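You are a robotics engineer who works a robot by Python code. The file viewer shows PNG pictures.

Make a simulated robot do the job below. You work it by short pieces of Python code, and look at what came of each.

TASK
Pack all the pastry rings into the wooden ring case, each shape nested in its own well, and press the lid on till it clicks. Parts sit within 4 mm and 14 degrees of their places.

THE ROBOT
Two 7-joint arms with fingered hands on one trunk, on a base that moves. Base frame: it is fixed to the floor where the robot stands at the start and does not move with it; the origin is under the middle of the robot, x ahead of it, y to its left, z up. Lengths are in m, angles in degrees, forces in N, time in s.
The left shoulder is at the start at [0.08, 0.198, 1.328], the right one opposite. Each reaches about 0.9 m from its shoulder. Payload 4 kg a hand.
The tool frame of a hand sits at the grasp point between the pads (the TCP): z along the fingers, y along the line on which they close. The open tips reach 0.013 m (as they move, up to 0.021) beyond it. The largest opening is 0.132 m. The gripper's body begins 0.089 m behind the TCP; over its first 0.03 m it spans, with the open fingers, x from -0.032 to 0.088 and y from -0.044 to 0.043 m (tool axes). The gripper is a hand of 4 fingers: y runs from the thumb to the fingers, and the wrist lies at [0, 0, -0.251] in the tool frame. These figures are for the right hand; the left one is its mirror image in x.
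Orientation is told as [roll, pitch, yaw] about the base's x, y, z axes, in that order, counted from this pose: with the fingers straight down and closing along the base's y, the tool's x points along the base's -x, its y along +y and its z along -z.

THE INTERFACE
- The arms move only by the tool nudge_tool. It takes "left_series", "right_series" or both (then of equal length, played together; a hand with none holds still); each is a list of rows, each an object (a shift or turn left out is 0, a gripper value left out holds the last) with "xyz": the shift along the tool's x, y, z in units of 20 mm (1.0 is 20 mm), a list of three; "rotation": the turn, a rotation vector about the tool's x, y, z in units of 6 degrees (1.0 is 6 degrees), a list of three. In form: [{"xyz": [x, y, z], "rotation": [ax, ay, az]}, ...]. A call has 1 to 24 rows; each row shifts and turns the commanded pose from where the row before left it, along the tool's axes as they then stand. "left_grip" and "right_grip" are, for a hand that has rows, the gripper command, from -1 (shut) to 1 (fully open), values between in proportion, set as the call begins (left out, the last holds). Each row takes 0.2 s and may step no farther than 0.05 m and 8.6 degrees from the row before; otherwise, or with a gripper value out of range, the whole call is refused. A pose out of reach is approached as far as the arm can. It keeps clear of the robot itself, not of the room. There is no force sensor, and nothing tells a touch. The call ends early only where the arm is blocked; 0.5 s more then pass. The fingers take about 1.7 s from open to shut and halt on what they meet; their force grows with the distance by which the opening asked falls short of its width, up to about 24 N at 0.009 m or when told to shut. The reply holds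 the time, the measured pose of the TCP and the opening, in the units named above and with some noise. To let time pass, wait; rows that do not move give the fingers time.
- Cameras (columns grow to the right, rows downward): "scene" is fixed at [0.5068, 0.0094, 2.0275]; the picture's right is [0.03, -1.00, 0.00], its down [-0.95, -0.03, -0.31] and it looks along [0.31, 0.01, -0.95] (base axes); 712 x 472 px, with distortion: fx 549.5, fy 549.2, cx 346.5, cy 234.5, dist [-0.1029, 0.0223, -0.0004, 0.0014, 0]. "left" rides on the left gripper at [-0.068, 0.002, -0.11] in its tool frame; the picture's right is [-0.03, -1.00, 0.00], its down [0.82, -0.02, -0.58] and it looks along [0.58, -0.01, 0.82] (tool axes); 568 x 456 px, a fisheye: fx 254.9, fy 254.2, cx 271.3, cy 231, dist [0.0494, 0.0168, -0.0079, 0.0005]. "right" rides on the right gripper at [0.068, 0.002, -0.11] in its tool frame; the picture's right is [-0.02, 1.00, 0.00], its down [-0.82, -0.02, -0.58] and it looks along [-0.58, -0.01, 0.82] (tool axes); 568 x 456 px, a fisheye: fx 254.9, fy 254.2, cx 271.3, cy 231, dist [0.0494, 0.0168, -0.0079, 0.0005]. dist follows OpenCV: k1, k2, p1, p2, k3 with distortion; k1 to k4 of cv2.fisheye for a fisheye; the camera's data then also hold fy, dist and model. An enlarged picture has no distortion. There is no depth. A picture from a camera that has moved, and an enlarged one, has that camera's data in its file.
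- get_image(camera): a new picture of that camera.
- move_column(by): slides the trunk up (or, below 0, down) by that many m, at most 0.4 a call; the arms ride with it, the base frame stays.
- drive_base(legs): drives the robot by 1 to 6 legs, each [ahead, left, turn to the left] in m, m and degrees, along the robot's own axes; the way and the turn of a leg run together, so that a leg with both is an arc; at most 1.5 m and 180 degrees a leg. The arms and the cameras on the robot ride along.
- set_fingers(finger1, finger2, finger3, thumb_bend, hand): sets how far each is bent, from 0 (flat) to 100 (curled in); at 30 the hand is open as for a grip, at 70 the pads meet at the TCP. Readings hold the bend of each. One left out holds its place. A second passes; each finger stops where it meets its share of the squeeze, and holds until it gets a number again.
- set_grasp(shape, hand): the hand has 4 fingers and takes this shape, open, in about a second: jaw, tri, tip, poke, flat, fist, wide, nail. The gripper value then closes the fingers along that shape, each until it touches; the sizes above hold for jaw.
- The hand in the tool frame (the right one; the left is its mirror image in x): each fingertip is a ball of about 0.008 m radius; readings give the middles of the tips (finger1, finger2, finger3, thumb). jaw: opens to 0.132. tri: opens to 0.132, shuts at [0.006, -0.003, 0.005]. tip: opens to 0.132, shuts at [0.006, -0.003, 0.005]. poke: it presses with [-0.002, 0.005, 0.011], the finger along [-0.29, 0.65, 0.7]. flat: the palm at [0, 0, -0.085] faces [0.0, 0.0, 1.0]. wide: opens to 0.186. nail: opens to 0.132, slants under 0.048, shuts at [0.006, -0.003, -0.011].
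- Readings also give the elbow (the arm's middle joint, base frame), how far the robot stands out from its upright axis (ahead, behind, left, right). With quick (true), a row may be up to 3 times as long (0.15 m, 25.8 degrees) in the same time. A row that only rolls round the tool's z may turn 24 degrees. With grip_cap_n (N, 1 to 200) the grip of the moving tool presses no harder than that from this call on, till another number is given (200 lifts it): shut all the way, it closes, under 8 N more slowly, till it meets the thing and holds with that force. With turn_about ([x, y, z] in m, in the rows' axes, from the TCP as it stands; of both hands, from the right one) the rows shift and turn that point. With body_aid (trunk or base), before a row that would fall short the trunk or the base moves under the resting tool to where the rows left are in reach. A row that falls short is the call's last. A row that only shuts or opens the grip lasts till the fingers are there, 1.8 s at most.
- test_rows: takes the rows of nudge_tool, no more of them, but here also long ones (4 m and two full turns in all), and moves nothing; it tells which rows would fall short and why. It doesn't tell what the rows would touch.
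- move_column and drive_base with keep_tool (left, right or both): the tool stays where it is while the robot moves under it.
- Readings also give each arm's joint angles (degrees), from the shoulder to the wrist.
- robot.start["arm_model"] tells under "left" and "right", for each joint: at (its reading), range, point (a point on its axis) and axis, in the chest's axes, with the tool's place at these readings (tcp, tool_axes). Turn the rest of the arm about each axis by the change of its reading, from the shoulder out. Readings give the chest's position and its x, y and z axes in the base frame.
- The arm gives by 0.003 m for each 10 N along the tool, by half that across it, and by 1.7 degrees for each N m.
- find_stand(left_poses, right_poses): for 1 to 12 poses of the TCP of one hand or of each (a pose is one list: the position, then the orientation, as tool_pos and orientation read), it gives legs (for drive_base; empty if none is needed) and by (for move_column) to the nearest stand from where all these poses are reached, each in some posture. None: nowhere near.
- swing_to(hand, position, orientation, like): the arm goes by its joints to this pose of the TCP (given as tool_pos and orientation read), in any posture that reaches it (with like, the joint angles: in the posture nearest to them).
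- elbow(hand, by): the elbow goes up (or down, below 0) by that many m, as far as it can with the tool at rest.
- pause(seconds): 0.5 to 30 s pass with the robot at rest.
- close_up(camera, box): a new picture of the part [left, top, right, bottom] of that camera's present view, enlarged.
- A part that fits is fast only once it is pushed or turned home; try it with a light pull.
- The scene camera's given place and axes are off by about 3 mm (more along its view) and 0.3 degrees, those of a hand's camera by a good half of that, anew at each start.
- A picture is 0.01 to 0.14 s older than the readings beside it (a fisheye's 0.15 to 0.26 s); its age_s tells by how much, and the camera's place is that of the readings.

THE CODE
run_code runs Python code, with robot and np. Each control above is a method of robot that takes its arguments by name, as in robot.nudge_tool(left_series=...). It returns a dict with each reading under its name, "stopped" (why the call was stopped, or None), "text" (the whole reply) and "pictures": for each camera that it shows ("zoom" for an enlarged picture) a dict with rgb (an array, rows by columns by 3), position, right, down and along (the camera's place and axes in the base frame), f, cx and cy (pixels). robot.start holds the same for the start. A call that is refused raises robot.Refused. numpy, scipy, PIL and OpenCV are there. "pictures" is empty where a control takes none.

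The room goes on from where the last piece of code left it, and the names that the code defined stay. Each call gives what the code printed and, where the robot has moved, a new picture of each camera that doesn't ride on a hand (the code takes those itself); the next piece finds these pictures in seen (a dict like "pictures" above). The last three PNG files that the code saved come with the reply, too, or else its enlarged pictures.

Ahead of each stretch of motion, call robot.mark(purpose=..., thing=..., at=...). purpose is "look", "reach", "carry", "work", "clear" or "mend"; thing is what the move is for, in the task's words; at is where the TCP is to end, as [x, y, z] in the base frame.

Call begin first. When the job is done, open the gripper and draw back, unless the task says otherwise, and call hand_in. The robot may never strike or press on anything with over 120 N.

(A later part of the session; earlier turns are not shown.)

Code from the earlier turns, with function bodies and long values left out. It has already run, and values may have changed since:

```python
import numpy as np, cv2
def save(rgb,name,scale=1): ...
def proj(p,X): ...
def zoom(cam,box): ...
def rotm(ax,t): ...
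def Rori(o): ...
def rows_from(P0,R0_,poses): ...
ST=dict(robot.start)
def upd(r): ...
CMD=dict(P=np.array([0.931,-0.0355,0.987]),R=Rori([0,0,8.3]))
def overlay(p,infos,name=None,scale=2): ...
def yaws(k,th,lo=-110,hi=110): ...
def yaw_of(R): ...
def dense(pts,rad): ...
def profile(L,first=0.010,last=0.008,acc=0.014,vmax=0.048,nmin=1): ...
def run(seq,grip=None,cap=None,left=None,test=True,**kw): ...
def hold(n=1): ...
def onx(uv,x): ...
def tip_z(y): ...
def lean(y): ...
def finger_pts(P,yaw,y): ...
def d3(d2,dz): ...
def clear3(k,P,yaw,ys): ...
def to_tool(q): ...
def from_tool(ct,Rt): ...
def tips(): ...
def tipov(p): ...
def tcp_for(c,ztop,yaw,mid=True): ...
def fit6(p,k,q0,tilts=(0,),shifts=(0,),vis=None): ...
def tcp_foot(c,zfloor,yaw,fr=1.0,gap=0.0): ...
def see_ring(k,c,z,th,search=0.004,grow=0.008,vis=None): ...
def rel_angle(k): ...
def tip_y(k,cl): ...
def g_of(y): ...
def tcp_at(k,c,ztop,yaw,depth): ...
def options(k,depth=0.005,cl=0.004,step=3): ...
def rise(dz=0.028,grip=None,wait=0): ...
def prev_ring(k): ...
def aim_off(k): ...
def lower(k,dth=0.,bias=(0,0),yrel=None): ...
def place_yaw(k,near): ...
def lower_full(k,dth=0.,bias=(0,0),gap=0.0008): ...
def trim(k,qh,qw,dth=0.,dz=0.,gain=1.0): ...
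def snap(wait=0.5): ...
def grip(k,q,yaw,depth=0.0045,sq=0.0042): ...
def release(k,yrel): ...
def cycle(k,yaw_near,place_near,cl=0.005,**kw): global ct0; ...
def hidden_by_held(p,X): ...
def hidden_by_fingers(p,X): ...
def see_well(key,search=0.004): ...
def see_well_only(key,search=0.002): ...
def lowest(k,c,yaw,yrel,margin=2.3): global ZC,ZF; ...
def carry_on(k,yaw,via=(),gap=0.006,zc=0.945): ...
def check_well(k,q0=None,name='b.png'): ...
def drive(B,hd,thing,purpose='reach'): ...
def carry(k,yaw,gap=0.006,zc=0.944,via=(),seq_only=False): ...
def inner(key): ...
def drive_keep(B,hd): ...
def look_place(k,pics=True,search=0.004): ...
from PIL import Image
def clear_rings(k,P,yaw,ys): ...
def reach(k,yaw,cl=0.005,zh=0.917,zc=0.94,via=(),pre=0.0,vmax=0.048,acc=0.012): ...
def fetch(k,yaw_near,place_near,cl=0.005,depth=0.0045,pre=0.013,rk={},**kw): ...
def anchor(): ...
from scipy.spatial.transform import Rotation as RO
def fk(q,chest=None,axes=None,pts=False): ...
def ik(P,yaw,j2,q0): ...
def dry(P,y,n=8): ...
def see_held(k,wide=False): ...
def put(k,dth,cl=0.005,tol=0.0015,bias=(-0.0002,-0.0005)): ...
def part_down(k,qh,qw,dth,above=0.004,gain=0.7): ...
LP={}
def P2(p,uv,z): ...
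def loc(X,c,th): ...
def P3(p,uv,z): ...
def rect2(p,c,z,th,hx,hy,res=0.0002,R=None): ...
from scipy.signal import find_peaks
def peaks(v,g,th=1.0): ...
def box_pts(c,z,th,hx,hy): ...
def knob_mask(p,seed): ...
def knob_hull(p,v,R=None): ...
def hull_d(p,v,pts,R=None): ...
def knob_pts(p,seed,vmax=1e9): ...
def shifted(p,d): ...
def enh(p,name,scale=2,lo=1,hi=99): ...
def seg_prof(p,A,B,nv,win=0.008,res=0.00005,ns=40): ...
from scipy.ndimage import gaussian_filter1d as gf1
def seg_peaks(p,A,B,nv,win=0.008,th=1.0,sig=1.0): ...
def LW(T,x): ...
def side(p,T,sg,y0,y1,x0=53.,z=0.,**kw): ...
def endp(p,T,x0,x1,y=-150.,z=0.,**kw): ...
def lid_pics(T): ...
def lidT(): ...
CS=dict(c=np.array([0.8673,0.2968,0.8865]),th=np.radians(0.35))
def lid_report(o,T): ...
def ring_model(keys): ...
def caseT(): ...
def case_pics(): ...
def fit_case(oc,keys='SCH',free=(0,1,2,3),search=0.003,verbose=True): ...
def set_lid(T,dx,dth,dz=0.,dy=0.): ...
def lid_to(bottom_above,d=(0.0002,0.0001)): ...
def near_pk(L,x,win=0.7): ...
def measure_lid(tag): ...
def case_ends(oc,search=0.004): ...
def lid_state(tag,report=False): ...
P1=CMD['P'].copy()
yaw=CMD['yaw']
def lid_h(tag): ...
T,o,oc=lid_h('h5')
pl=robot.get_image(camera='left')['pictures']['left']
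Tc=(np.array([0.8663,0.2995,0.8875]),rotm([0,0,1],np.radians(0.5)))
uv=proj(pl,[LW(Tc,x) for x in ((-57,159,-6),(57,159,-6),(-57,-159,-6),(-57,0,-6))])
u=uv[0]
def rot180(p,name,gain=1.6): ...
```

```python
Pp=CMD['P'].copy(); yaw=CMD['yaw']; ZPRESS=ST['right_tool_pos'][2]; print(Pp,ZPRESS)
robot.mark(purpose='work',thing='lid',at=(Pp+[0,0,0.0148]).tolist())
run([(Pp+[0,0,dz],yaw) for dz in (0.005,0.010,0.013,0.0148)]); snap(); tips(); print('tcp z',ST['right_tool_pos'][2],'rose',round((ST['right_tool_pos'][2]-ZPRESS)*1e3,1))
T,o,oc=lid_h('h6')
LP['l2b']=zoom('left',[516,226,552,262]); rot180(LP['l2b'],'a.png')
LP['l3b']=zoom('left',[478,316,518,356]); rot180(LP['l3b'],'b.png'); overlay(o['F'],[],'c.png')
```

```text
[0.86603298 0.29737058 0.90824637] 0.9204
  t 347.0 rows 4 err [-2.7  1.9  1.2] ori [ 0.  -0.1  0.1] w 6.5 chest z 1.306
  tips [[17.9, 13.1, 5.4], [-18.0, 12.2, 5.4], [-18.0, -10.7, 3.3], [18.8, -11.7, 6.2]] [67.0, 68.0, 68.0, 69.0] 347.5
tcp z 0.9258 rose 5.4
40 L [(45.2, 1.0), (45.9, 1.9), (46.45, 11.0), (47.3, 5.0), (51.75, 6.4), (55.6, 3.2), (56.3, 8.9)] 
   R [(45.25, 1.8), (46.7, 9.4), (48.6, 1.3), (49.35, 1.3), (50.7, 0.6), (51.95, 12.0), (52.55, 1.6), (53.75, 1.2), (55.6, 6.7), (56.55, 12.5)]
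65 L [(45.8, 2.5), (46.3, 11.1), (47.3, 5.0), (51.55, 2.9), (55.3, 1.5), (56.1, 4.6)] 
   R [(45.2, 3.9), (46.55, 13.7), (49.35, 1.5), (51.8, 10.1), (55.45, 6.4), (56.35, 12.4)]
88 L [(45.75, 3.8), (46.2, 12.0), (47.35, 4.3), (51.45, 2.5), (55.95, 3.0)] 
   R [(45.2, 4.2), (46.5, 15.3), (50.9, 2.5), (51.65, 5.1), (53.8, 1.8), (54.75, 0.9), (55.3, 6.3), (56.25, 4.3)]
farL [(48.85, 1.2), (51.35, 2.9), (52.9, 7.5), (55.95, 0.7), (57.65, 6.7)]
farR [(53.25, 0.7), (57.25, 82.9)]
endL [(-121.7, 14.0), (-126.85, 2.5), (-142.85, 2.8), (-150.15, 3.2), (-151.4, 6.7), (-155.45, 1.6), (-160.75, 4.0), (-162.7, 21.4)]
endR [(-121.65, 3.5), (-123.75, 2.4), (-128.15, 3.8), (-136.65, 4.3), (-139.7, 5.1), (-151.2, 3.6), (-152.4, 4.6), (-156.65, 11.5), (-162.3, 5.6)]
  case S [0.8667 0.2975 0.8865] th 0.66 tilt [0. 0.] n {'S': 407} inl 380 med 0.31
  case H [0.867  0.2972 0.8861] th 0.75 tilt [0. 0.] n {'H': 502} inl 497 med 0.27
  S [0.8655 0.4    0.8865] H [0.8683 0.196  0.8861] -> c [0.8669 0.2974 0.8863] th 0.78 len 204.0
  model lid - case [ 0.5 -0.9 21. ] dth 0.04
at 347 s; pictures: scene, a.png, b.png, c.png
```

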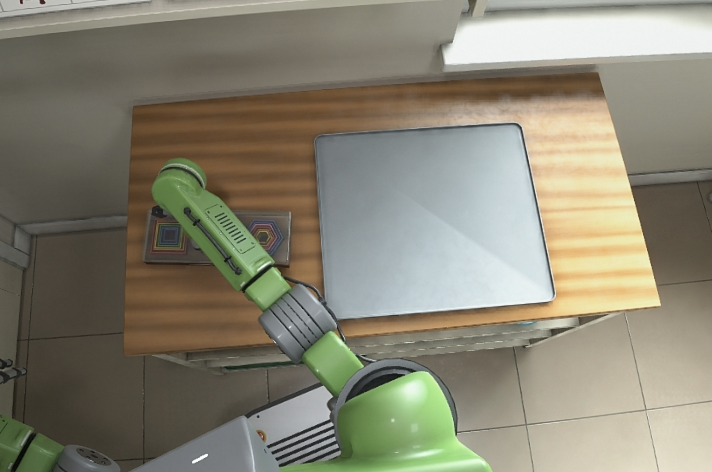

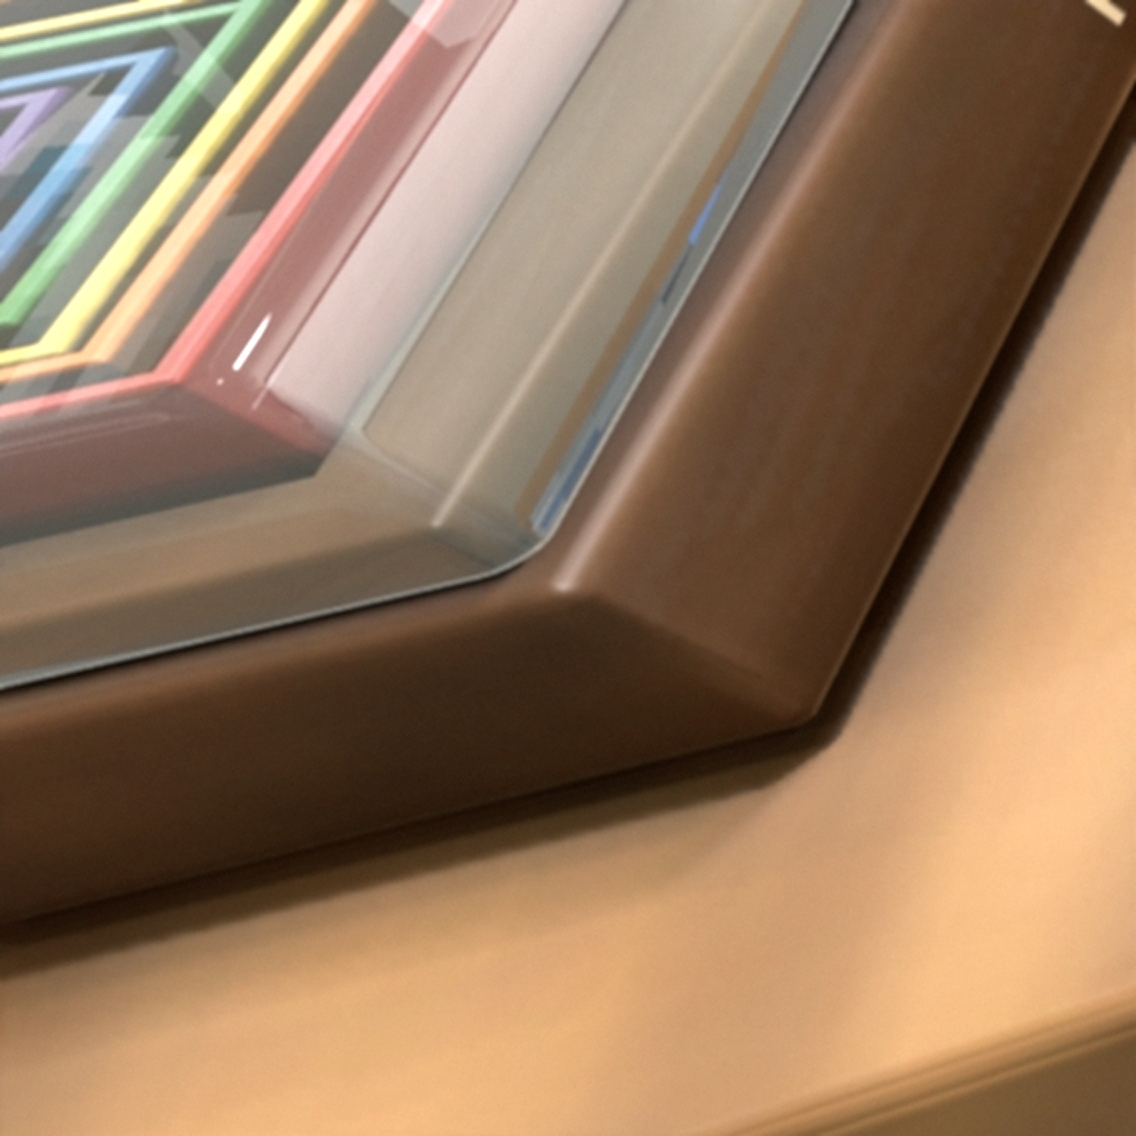

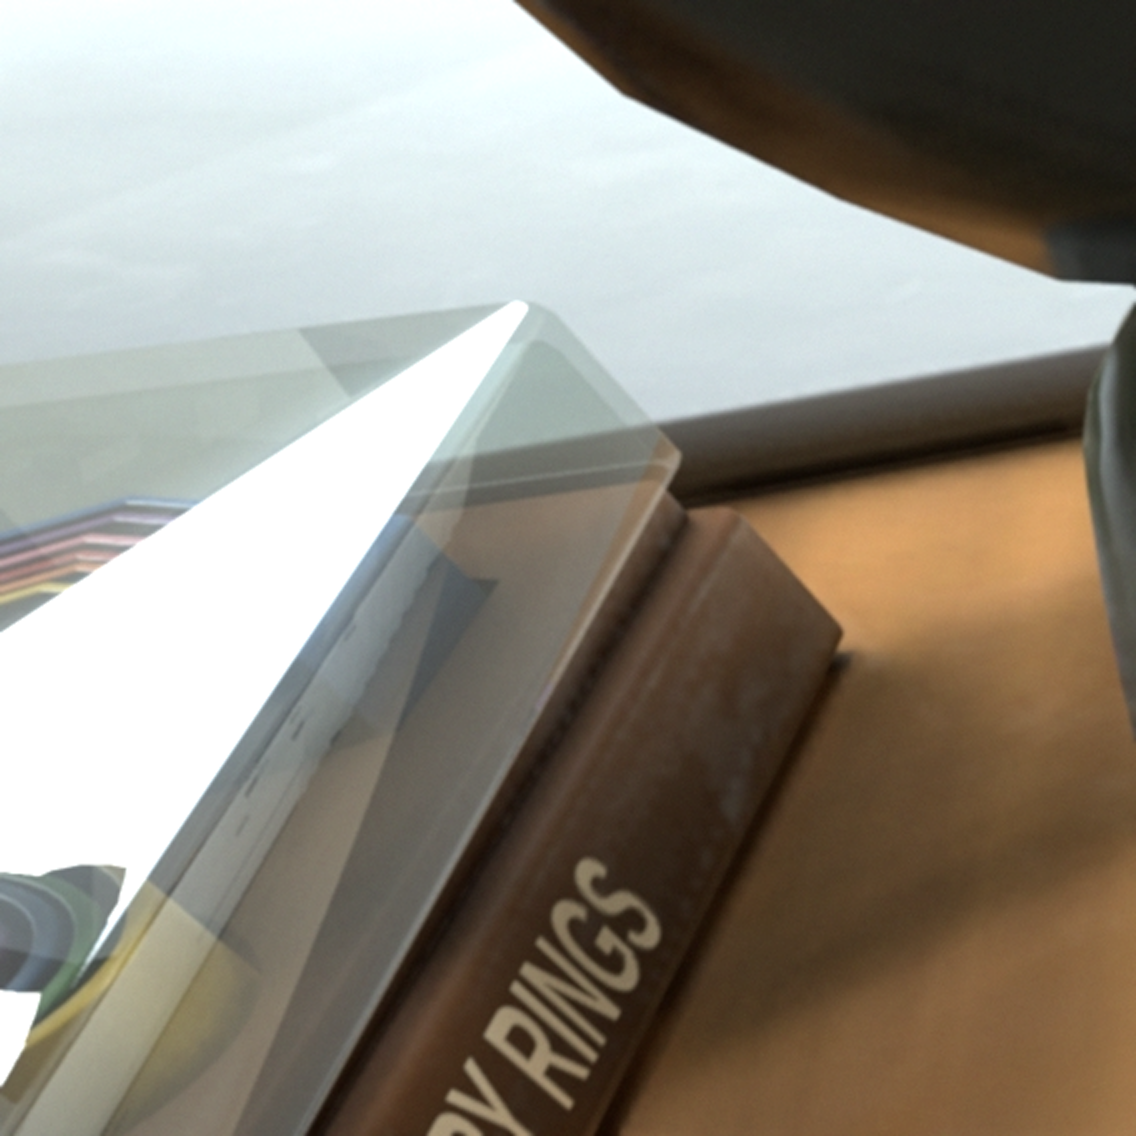

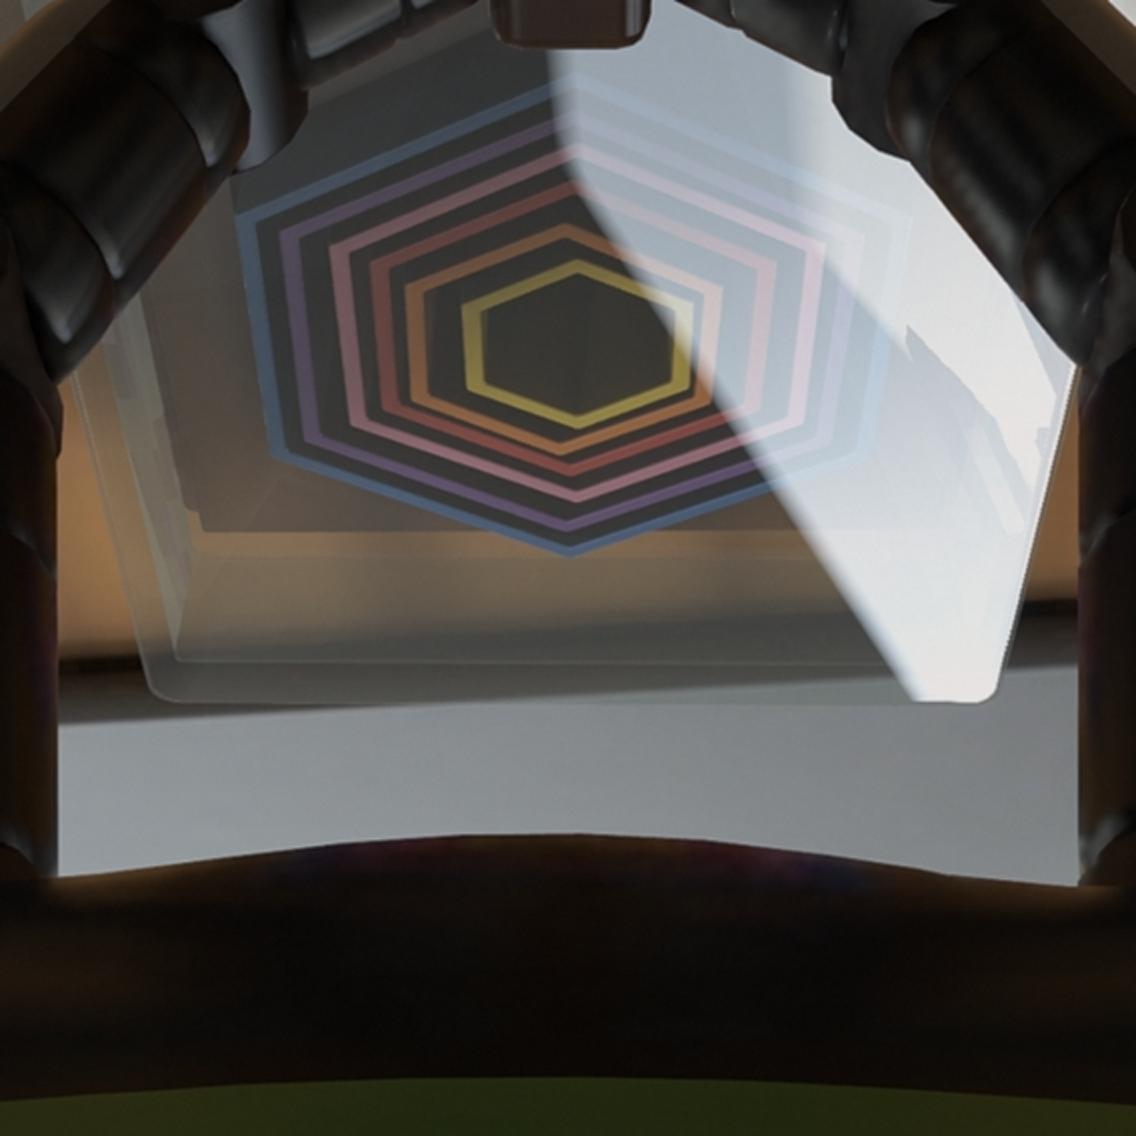

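```python
def face(p,Tc,x,y0,y1,z0=-32,z1=22,res=0.08):
    gy=np.arange(y0,y1,-res if y1<y0 else res); gz=np.arange(z1,z0,-res); GY,GZ=np.meshgrid(gy,gz)
    X=np.c_[np.full(GY.size,x),GY.ravel(),GZ.ravel()]*1e-3@Tc[1].T+Tc[0]
    uv=proj(p,X).reshape(*GY.shape,2).astype(np.float32); return cv2.remap(np.asarray(p['rgb']).astype(np.uint8),uv[...,0],uv[...,1],cv2.INTER_CUBIC),gy,gz
Tc=(np.array([0.8655,0.3005,0.888]),rotm([0,0,1],np.radians(0.6)))
for nm in ('l3','l3b'):
    im,gy,gz=face(LP[nm],Tc,-56.5,-70,-130); print(nm,peaks(im.mean(1),gz*1e-3,0.35))
for nm in ('l2','l2b'):
    im,gy,gz=face(LP[nm],Tc,-56.5,150,110); print(nm,peaks(im.mean(1),gz*1e-3,0.35))
def endface(p,Tc,y,x0,x1,z0=-32,z1=22,res=0.08):
    gx=np.arange(x0,x1,res); gz=np.arange(z1,z0,-res); GX,GZ=np.meshgrid(gx,gz)
    X=np.c_[GX.ravel(),np.full(GX.size,y),GZ.ravel()]*1e-3@Tc[1].T+Tc[0]
    uv=proj(p,X).reshape(*GX.shape,2).astype(np.float32); return cv2.remap(np.asarray(p['rgb']).astype(np.uint8),uv[...,0],uv[...,1],cv2.INTER_CUBIC),gx,gz
for nm in ('l2','l2b'):
    im,gx,gz=endface(LP[nm],Tc,159,-48,-25); print(nm,'end',peaks(im.mean(1),gz*1e-3,0.35))
ims=[np.clip(face(LP[nm],Tc,-56.5,-90,-200,res=0.1)[0]*1.7,0,255).astype(np.uint8) for nm in ('l3','l3b')]
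for im in ims:
    for z in range(20,-32,-2): j=int((22-z)/0.1); cv2.line(im,(0,j),(30 if z%10==0 else 12,j),(0,255,255),1)
save(np.vstack(ims),'a.png')
```

```text
l3 [(21.7, 36.3), (20.6, 0.4), (20.0, 3.8), (19.4, 0.7), (19.0, 2.4), (18.0, 1.0), (17.5, 0.8), (17.1, 1.0), (16.1, 1.7), (14.1, 0.5), (6.5, 0.7), (5.8, 1.0), (2.2, 0.8), (1.7, 0.6), (1.2, 0.5), (0.4, 2.1), (-0.2, 10.4), (-0.8, 1.5), (-1.4, 1.4), (-2.3, 1.3), (-3.7, 1.0), (-4.5, 1.2), (-10.0, 0.5), (-10.5, 0.5), (-11.0, 0.4), (-18.7, 0.6), (-19.4, 0.4), (-20.3, 0.5), (-21.0, 2.2), (-22.6, 2.3), (-24.2, 0.9)]
l3b [(21.7, 0.4), (21.2, 1.0), (20.5, 0.9), (20.3, 0.9), (19.6, 1.0), (19.0, 0.9), (18.4, 1.4), (17.5, 0.4), (16.6, 0.4), (16.1, 0.5), (15.4, 0.4), (14.8, 0.5), (12.2, 0.7), (4.5, 0.7), (3.6, 1.7), (2.4, 5.4), (1.3, 1.5), (0.7, 1.5), (0.2, 1.8), (-0.7, 0.8), (-1.3, 2.2), (-2.6, 1.3), (-3.3, 1.0), (-4.4, 1.3), (-5.7, 1.0), (-6.5, 1.2), (-10.2, 0.4), (-12.5, 0.5), (-12.9, 0.4), (-13.3, 0.4), (-21.5, 0.6), (-23.2, 2.2), (-24.8, 2.2), (-26.2, 0.9)]
l2 [(21.6, 1.7), (21.1, 0.5), (20.3, 1.0), (19.6, 5.0), (18.9, 10.8), (18.6, 19.1), (17.8, 0.4), (16.8, 0.9), (15.4, 1.1), (14.5, 1.7), (14.1, 3.6), (13.7, 0.5), (13.1, 1.0), (12.5, 8.3), (12.1, 2.5), (10.9, 0.5), (10.4, 0.4), (8.2, 0.5), (7.0, 3.5), (6.4, 4.7), (4.9, 0.4), (4.5, 0.5), (4.2, 0.7), (2.0, 4.7), (1.4, 1.5), (0.8, 6.1), (0.2, 1.7), (-0.4, 6.8), (-0.7, 16.4), (-1.2, 5.5), (-1.8, 3.9), (-2.4, 5.3), (-3.8, 1.6), (-4.7, 0.6), (-5.4, 0.4), (-5.8, 0.4), (-10.8, 0.4), (-15.1, 0.4), (-16.2, 0.4), (-16.4, 0.5), (-16.7, 0.5), (-17.0, 0.4), (-18.6, 0.5), (-19.5, 0.4), (-19.9, 0.4), (-20.6, 3.2), (-21.0, 11.5), (-22.0, 1.2), (-23.2, 11.1), (-25.0, 0.5), (-25.2, 0.5), (-25.6, 0.6), (-25.9, 0.6), (-27.0, 0.5), (-27.4, 0.5), (-27.9, 0.4), (-28.5, 0.6), (-28.8, 0.6),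 (-29.0, 0.6), (-29.6, 0.6), (-30.1, 0.5), (-30.8, 0.4)]
l2b [(21.8, 1.7), (21.5, 10.7), (21.0, 6.4), (20.3, 0.4), (18.4, 4.8), (17.9, 1.5), (17.3, 6.6), (16.0, 0.8), (14.4, 0.9), (12.7, 1.4), (12.0, 4.0), (11.7, 1.3), (11.4, 2.3), (11.0, 1.3), (5.9, 0.4), (5.7, 0.4), (5.3, 0.6), (4.5, 3.6), (3.9, 4.8), (2.2, 0.4), (1.1, 2.5), (0.2, 2.8), (-0.2, 1.3), (-0.6, 1.9), (-1.3, 1.7), (-2.1, 6.5), (-2.7, 0.8), (-3.8, 5.6), (-5.0, 5.5), (-6.5, 1.5), (-7.3, 0.6), (-8.4, 0.4), (-19.3, 0.5), (-19.8, 0.4), (-21.4, 0.4), (-22.6, 0.4), (-23.3, 3.0), (-23.8, 10.9), (-24.7, 1.4), (-26.0, 10.6), (-27.8, 0.5), (-28.2, 0.6), (-28.8, 0.6), (-29.4, 0.4), (-30.1, 0.5), (-30.7, 0.4), (-31.2, 0.6), (-31.7, 0.6)]
l2 end [(21.8, 2.6), (21.1, 1.8), (20.1, 0.6), (19.4, 0.7), (18.5, 1.4), (18.0, 1.5), (17.0, 1.4), (16.6, 1.2), (16.2, 1.0), (15.8, 1.0), (12.5, 0.5), (11.5, 0.4), (10.1, 6.3), (9.2, 0.9), (8.6, 1.0), (8.1, 1.1), (6.2, 0.5), (5.6, 0.5), (4.9, 0.8), (3.0, 2.6), (-0.7, 0.6), (-1.5, 0.4), (-3.3, 3.3), (-4.1, 7.6), (-4.6, 12.0), (-6.3, 1.8), (-7.4, 1.0), (-9.1, 0.4), (-24.5, 0.4), (-25.0, 2.8), (-25.7, 1.0), (-26.6, 0.6), (-27.9, 2.5), (-29.2, 1.2), (-30.8, 4.2)]
l2b end [(21.8, 0.4), (21.4, 0.5), (21.0, 0.5), (20.2, 3.7), (19.3, 1.6), (18.0, 0.8), (17.1, 1.3), (16.6, 0.8), (16.2, 1.0), (15.9, 0.6), (15.0, 0.4), (12.4, 0.4), (10.8, 0.4), (8.4, 5.7), (7.6, 0.9), (6.7, 1.0), (6.2, 1.1), (5.5, 0.4), (4.9, 0.6), (4.6, 0.5), (3.7, 0.6), (3.4, 0.6), (1.4, 2.6), (-3.8, 7.6), (-4.3, 20.1), (-4.9, 6.8), (-6.4, 0.6), (-8.1, 1.8), (-9.2, 1.1), (-11.0, 0.4), (-26.2, 0.4), (-26.8, 2.6), (-27.5, 1.0), (-28.5, 0.6), (-29.7, 2.4), (-31.8, 1.9)]
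at 347 s; pictures: a.png
```

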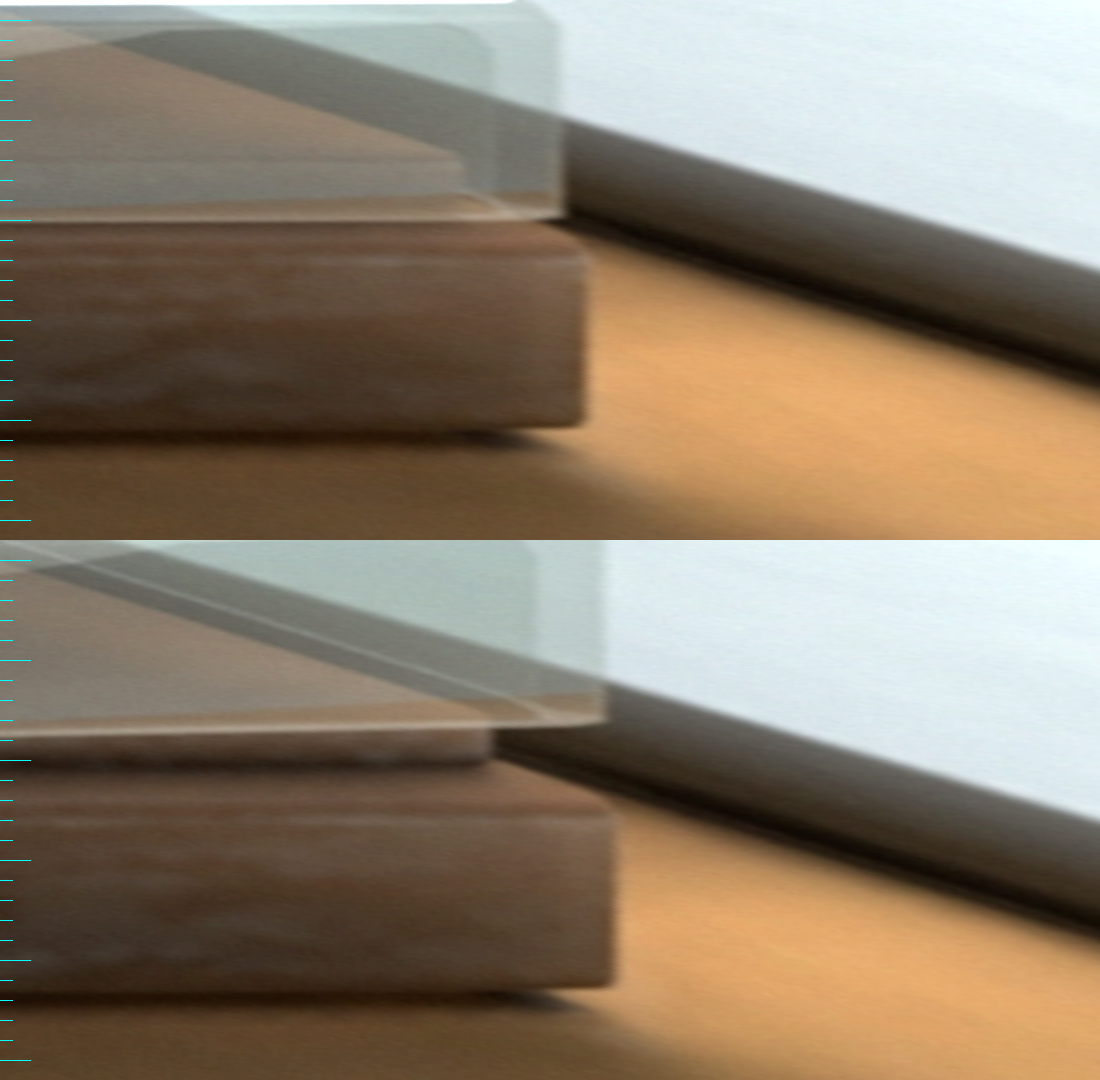

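```python
P0=CMD['P'].copy(); yaw=CMD['yaw']
robot.mark(purpose='mend',thing='lid',at=(P0+[0,0,0.004]).tolist())
seq=[(P0+[0,0.0004,dz],yaw) for dz in (0.005,0.012,0.018,0.020,0.020)]+[(P0+[0,0.0005,dz],yaw) for dz in (0.016,0.009,0.0045)]
run(seq); snap(); tips()
CS['c'][2]=0.8867
T,o,oc,d,dth=lid_state('h7',report=True)
LP['l2c']=zoom('left',[516,226,552,262]); rot180(LP['l2c'],'a.png')
LP['l3c']=zoom('left',[478,316,518,356]); rot180(LP['l3c'],'b.png')
```

```text
t 349.4 rows 8 err [-2.1  4.3  1.9] ori [ 0.  -0.1  0.1] w 7.1 chest z 1.3105
  tips [[17.9, 13.1, 5.4], [-18.0, 12.2, 5.4], [-18.0, -10.7, 3.3], [18.8, -11.7, 6.2]] [67.0, 68.0, 68.0, 69.0] 349.9
40 L [(45.6, 11.6), (46.5, 6.1), (48.8, 0.8), (49.5, 0.8), (51.75, 7.4), (55.45, 3.4), (56.3, 9.3)] 
   R [(45.4, 1.2), (45.95, 4.8), (46.85, 14.6), (48.6, 1.4), (49.35, 1.4), (50.4, 1.1), (51.2, 0.6), (52.15, 12.3), (53.2, 1.3), (55.8, 6.5), (56.75, 11.5)]
65 L [(45.6, 12.5), (46.3, 3.9), (51.5, 3.3), (55.3, 1.9), (56.05, 5.4)] 
   R [(45.55, 2.1), (46.0, 3.3), (46.75, 15.1), (49.25, 1.1), (52.05, 11.3), (55.1, 1.5), (55.75, 7.2), (56.65, 12.8)]
88 L [(45.55, 11.0), (46.2, 4.2), (51.4, 2.7), (55.0, 0.6), (55.9, 3.4)] 
   R [(45.8, 4.7), (46.75, 11.1), (50.6, 1.9), (51.95, 4.4), (53.4, 1.7), (55.7, 6.8), (56.6, 4.2)]
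farL [(50.3, 1.4), (51.65, 3.1), (53.25, 9.3), (57.25, 2.9), (57.95, 11.3), (60.5, 0.6)]
farR [(56.65, 77.0)]
endL [(-126.25, 3.1), (-138.4, 2.9), (-141.8, 2.7), (-146.85, 0.9), (-149.5, 2.9), (-150.8, 5.0), (-157.95, 14.4), (-160.7, 8.5)]
endR [(-121.55, 2.3), (-127.45, 3.7), (-132.2, 4.0), (-135.65, 4.5), (-152.3, 11.3), (-161.45, 6.6)]
  lid edges in hand: L [56.3, 56.05] R [56.75, 56.65] farL 57.95 end -161.45
  case S [0.8672 0.2963 0.8866] th 0.62 tilt [0. 0.] n {'S': 423} inl 402 med 0.31
  case H [0.8675 0.2958 0.8861] th 0.65 tilt [0. 0.] n {'H': 505} inl 496 med 0.29
  S [0.8661 0.3987 0.8866] H [0.8686 0.1946 0.8861] -> c [0.8674 0.296  0.8864] th 0.72 len 204.1
  lid - case [ 0.   0.9 25.4] dth 0.10  x at square end -0.4, at hex end 0.1
at 350 s; pictures: scene, a.png, b.png
```

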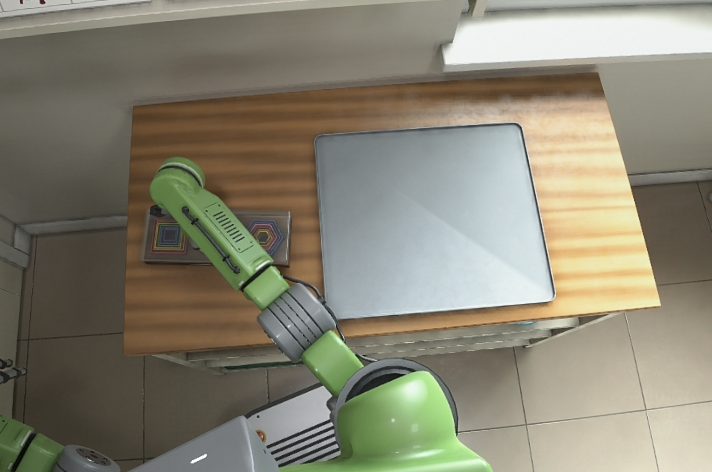

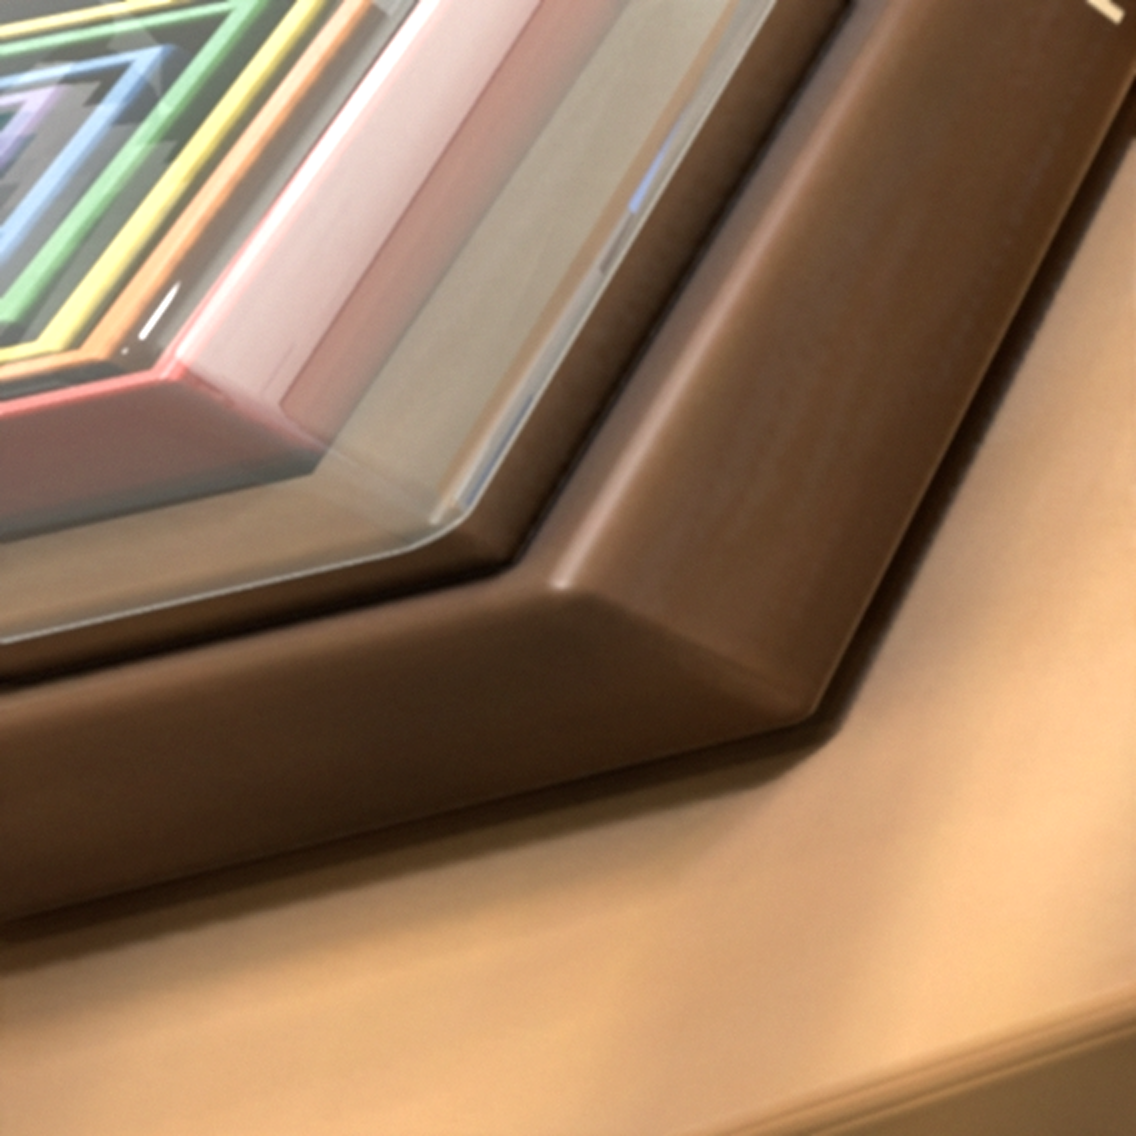

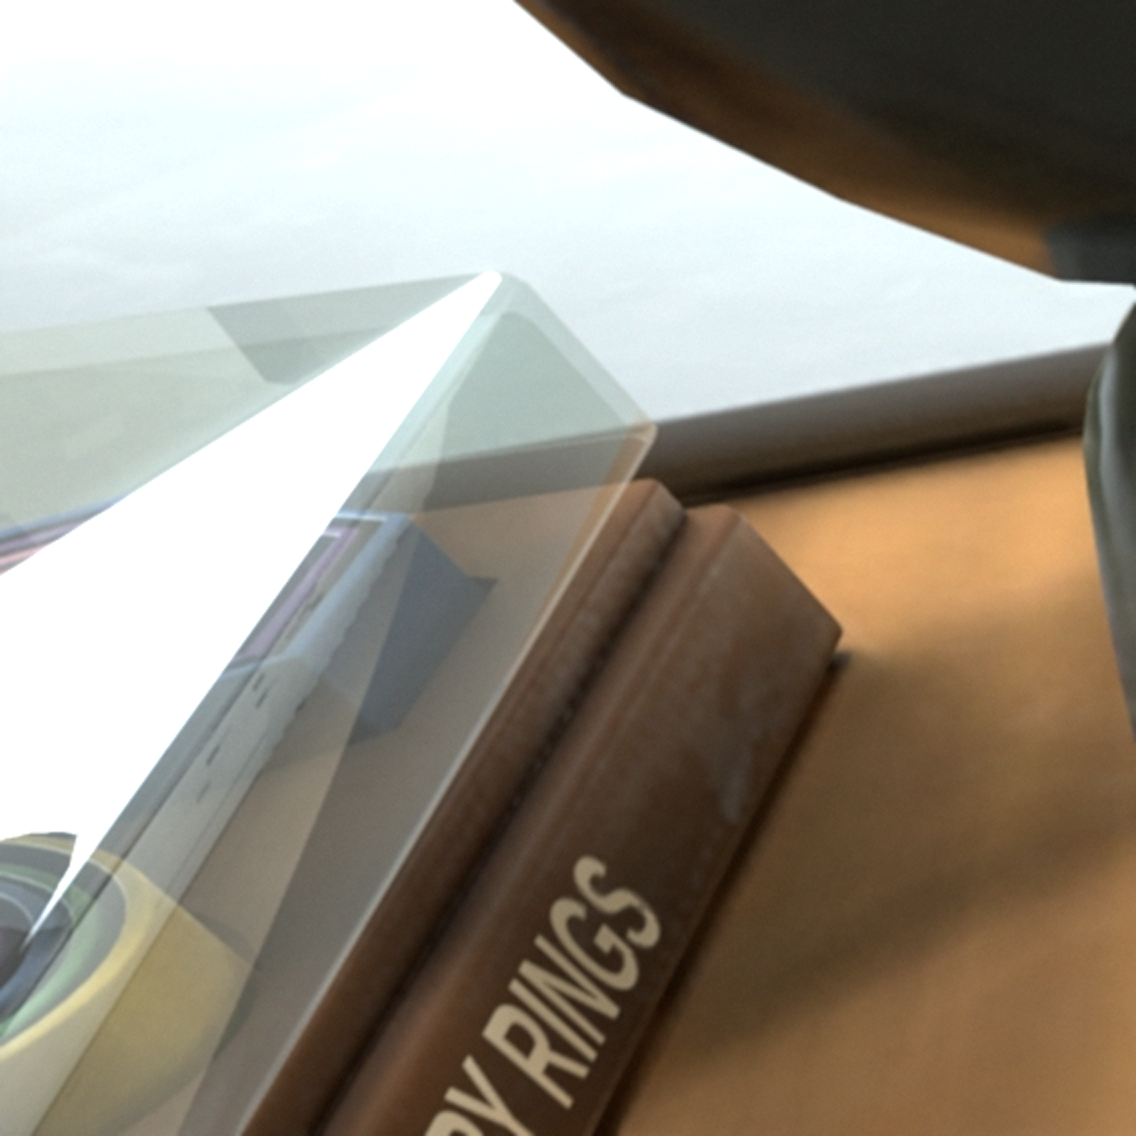

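```python
TILT=[0.0,0.0]
def runT(seq,grip=None,cap=None):
    rows=rows_from(CMD['P'],CMD['R'],[(p,RO.from_rotvec(np.radians([TILT[0],TILT[1],0])).as_matrix()@Rori([0,0,y])) for p,y in seq]); a=dict(right_series=rows)
    t=robot.test_rows(**a)['text']; assert t.startswith('every'),t
    if grip is not None: a['right_grip']=float(grip)
    if cap is not None: a['grip_cap_n']=cap
    r=upd(robot.nudge_tool(**a)); CMD['P']=np.array(seq[-1][0],float); CMD['yaw']=float(seq[-1][1]); CMD['R']=RO.from_rotvec(np.radians([TILT[0],TILT[1],0])).as_matrix()@Rori([0,0,CMD['yaw']])
    print('  t %.1f err'%ST['time_s'],((np.array(ST['right_tool_pos'])-CMD['P'])*1e3).round(1),'ori',ST['right_orientation'],'w %.1f'%(ST['right_width']*1e3),'chest z',ST['chest position'][2])
    if r.get('stopped'): print(r['text'][-200:]); raise RuntimeError('stopped')
def seam(tag,pics=True):
    a=zoom('left',[516,226,552,262]); b=zoom('left',[478,316,518,356]); LP[tag+'a']=a; LP[tag+'b']=b; out=[]; ims=[]
    Tc=(np.array([0.8655,0.3005,0.888]),rotm([0,0,1],np.radians(0.6)))
    for p,(y0,y1) in ((a,(150,110)),(b,(-125,-160))):
        im,gy,gz=face(p,Tc,-56.5,y0,y1,z0=-34,z1=20,res=0.05); pr=gf1(im.astype(float).mean(1),3,axis=0); d=np.gradient(pr,axis=0)
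        m=(gz>-9)&(gz<12); zl=gz[m][np.argmin(d[m,1:].sum(1))]; m=(gz<-18)&(gz>-27); zb=gz[m][np.argmin(d[m,0])]; out.append((round(zl-zb,1),round(zb,1)))
    print('  lid edge above case foot (square end, hex end):',out)
    if pics: rot180(a,'a.png'); rot180(b,'b.png')
    return out
Tc=(np.array([0.8655,0.3005,0.888]),rotm([0,0,1],np.radians(0.6)))
for nm in (('l2','l3'),('l2b','l3b'),('l2c','l3c')):
    out=[]
    for p,(y0,y1) in ((LP[nm[0]],(150,110)),(LP[nm[1]],(-125,-160))):
        im,gy,gz=face(p,Tc,-56.5,y0,y1,z0=-34,z1=20,res=0.05); pr=gf1(im.astype(float).mean(1),3,axis=0); d=np.gradient(pr,axis=0)
        m=(gz>-9)&(gz<12); zl=gz[m][np.argmin(d[m,1:].sum(1))]; m=(gz<-18)&(gz>-27); zb=gz[m][np.argmin(d[m,0])]; out.append((round(zl-zb,1),round(zb,1)))
    print(nm,out)
set_lid(T,0.07,-0.18)
TILT[0]=0.65; P=CMD['P']+[0,-0.0011,-0.002]
robot.mark(purpose='carry',thing='lid',at=(CMD['P']+[0,-0.001,-0.0085]).tolist())
runT([(P,CMD['yaw'])]); snap()
T,o,oc,d,dth=lid_state('h8'); seam('h8')
```

```text
('l2', 'l3') [(np.float64(20.3), np.float64(-21.1)), (np.float64(21.4), np.float64(-21.4))]
('l2b', 'l3b') [(np.float64(21.7), np.float64(-23.8)), (np.float64(26.7), np.float64(-23.5))]
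('l2c', 'l3c') [(np.float64(26.6), np.float64(-23.7)), (np.float64(30.3), np.float64(-23.4))]
  t 350.7 err [-2.   3.2  2.8] ori [0.4, 0.8, -88.0] w 7.1 chest z 1.3105
  lid edges in hand: L [56.5, 56.35] R [56.5, 56.35] farL 57.5 end -158.4
  case S [0.8663 0.2963 0.8863] th 0.56 tilt [0. 0.] n {'S': 417} inl 399 med 0.30
  case H [0.8662 0.2961 0.8867] th 0.88 tilt [0. 0.] n {'H': 505} inl 492 med 0.35
  S [0.8653 0.3987 0.8863] H [0.8678 0.1949 0.8867] -> c [0.8666 0.2962 0.8865] th 0.69 len 203.9
  lid - case [ 0.9 -0.1 23.3] dth -0.05  x at square end 0.8, at hex end 0.6
  lid edge above case foot (square end, hex end): [(np.float64(26.6), np.float64(-23.7)), (np.float64(26.5), np.float64(-23.5))]
at 351 s; pictures: scene, a.png, b.png
```

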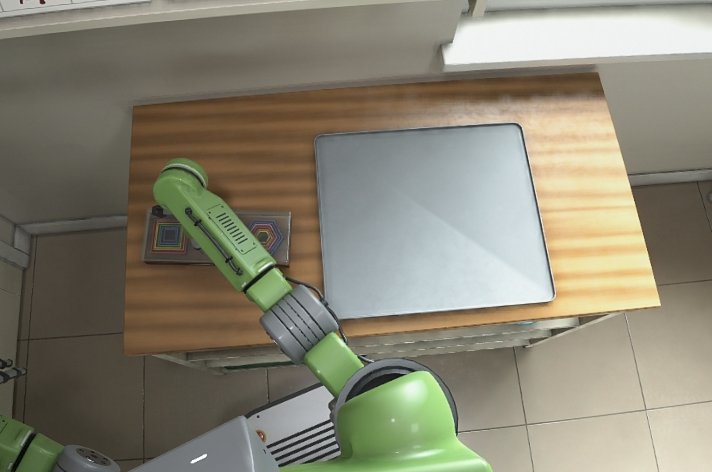

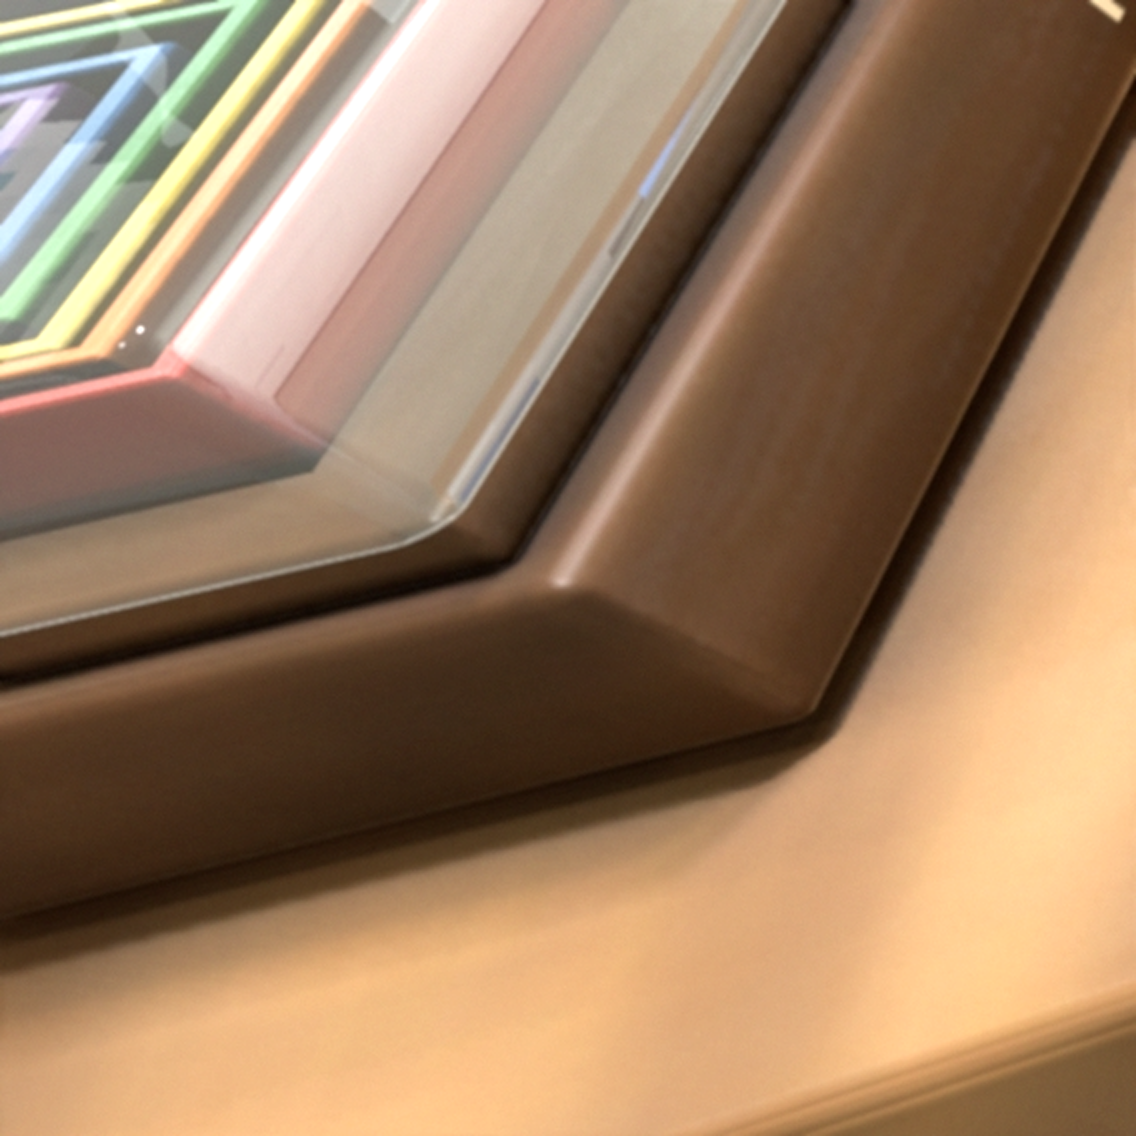

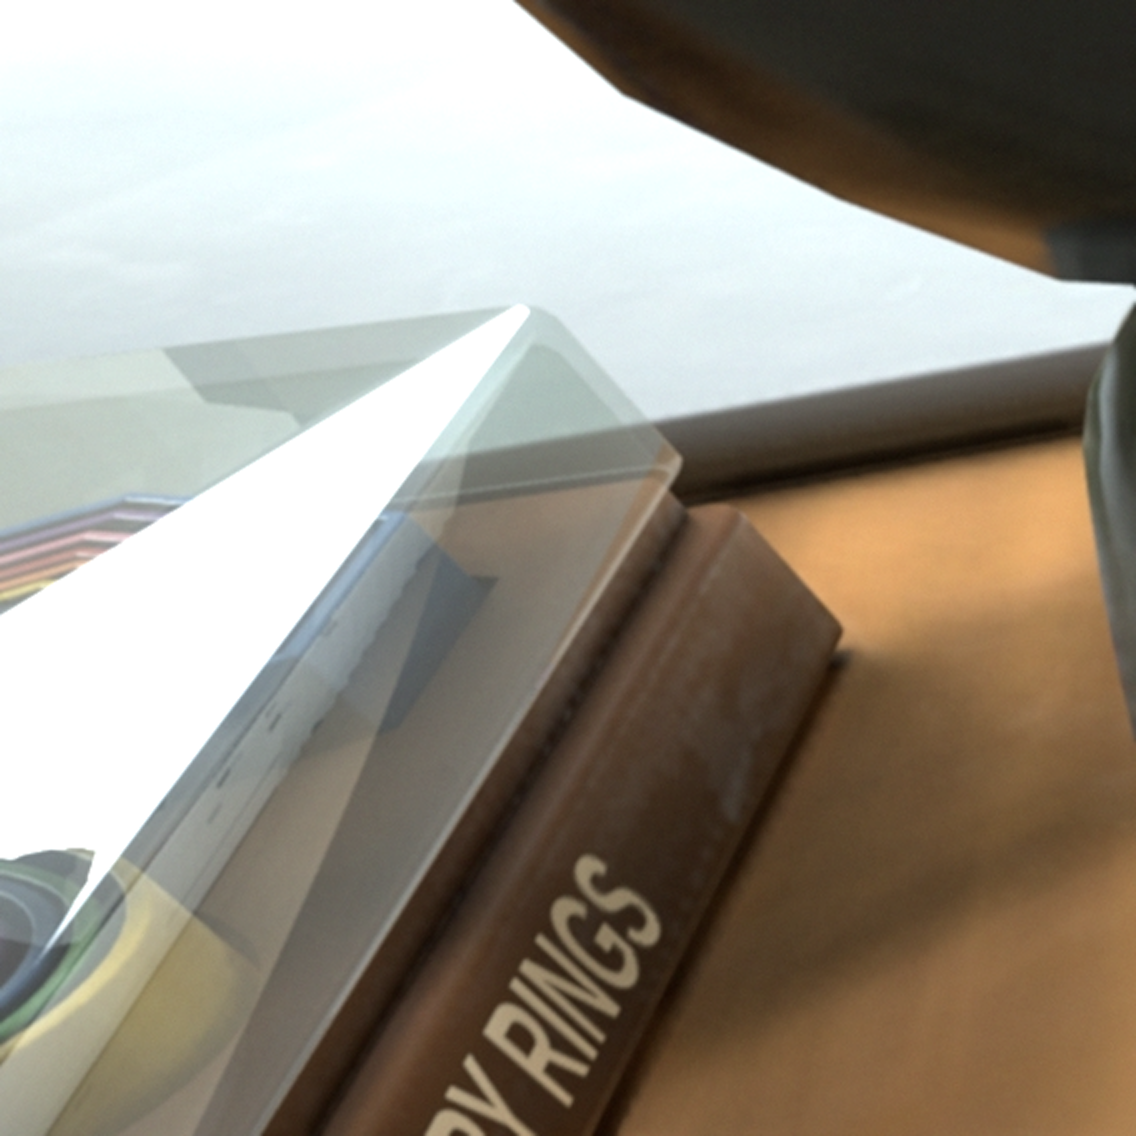

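```python
for p,(y0,y1) in ((LP['l2c'],(150,110)),(LP['l3c'],(-125,-160)),(LP['l2'],(150,110)),(LP['l3'],(-125,-160))):
    im,gy,gz=face(p,Tc,-56.5,y0,y1,z0=-34,z1=20,res=0.05); pr=gf1(im.astype(float).mean(1),3,axis=0); d=np.gradient(pr,axis=0)
    m=(gz<-18)&(gz>-27); zb=gz[m][np.argmin(d[m,0])]; L=pr.sum(1)
    m=(gz-zb>14)&(gz-zb<33); mx,_=find_peaks(L[m],prominence=2); mn,_=find_peaks(-L[m],prominence=2)
    print('max',[(round(gz[m][i]-zb,1),int(L[m][i])) for i in mx],'min',[(round(gz[m][i]-zb,1),int(L[m][i])) for i in mn])
rows=[]
for a,b in (('l2','l3'),('l2c','l3c')):
    ims=[]
    for p,(y0,y1) in ((LP[a],(172,122)),(LP[b],(-130,-180))):
        im,gy,gz=face(p,Tc,-56.5,y0,y1,z0=-28,z1=14,res=0.08); ims.append(np.clip(im*1.9,0,255).astype(np.uint8))
    rows.append(np.hstack([i[:,:620] for i in ims]))
save(np.vstack(rows),'a.png')
```

```text
max [(np.float64(28.0), 309), (np.float64(19.2), 289)] min [(np.float64(28.9), 260), (np.float64(22.9), 44)]
max [(np.float64(30.9), 303), (np.float64(27.1), 151), (np.float64(19.6), 153), (np.float64(17.2), 186)] min [(np.float64(32.0), 293), (np.float64(27.6), 146), (np.float64(23.2), 82), (np.float64(18.7), 147), (np.float64(16.4), 183)]
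max [(np.float64(32.2), 311), (np.float64(30.8), 313), (np.float64(27.8), 329), (np.float64(20.6), 288), (np.float64(19.0), 281)] min [(np.float64(31.7), 309), (np.float64(28.5), 304), (np.float64(22.6), 200), (np.float64(20.0), 208)]
max [(np.float64(22.0), 170), (np.float64(19.4), 131)] min [(np.float64(23.4), 154), (np.float64(20.9), 109), (np.float64(18.7), 128)]
at 351 s; pictures: a.png
```

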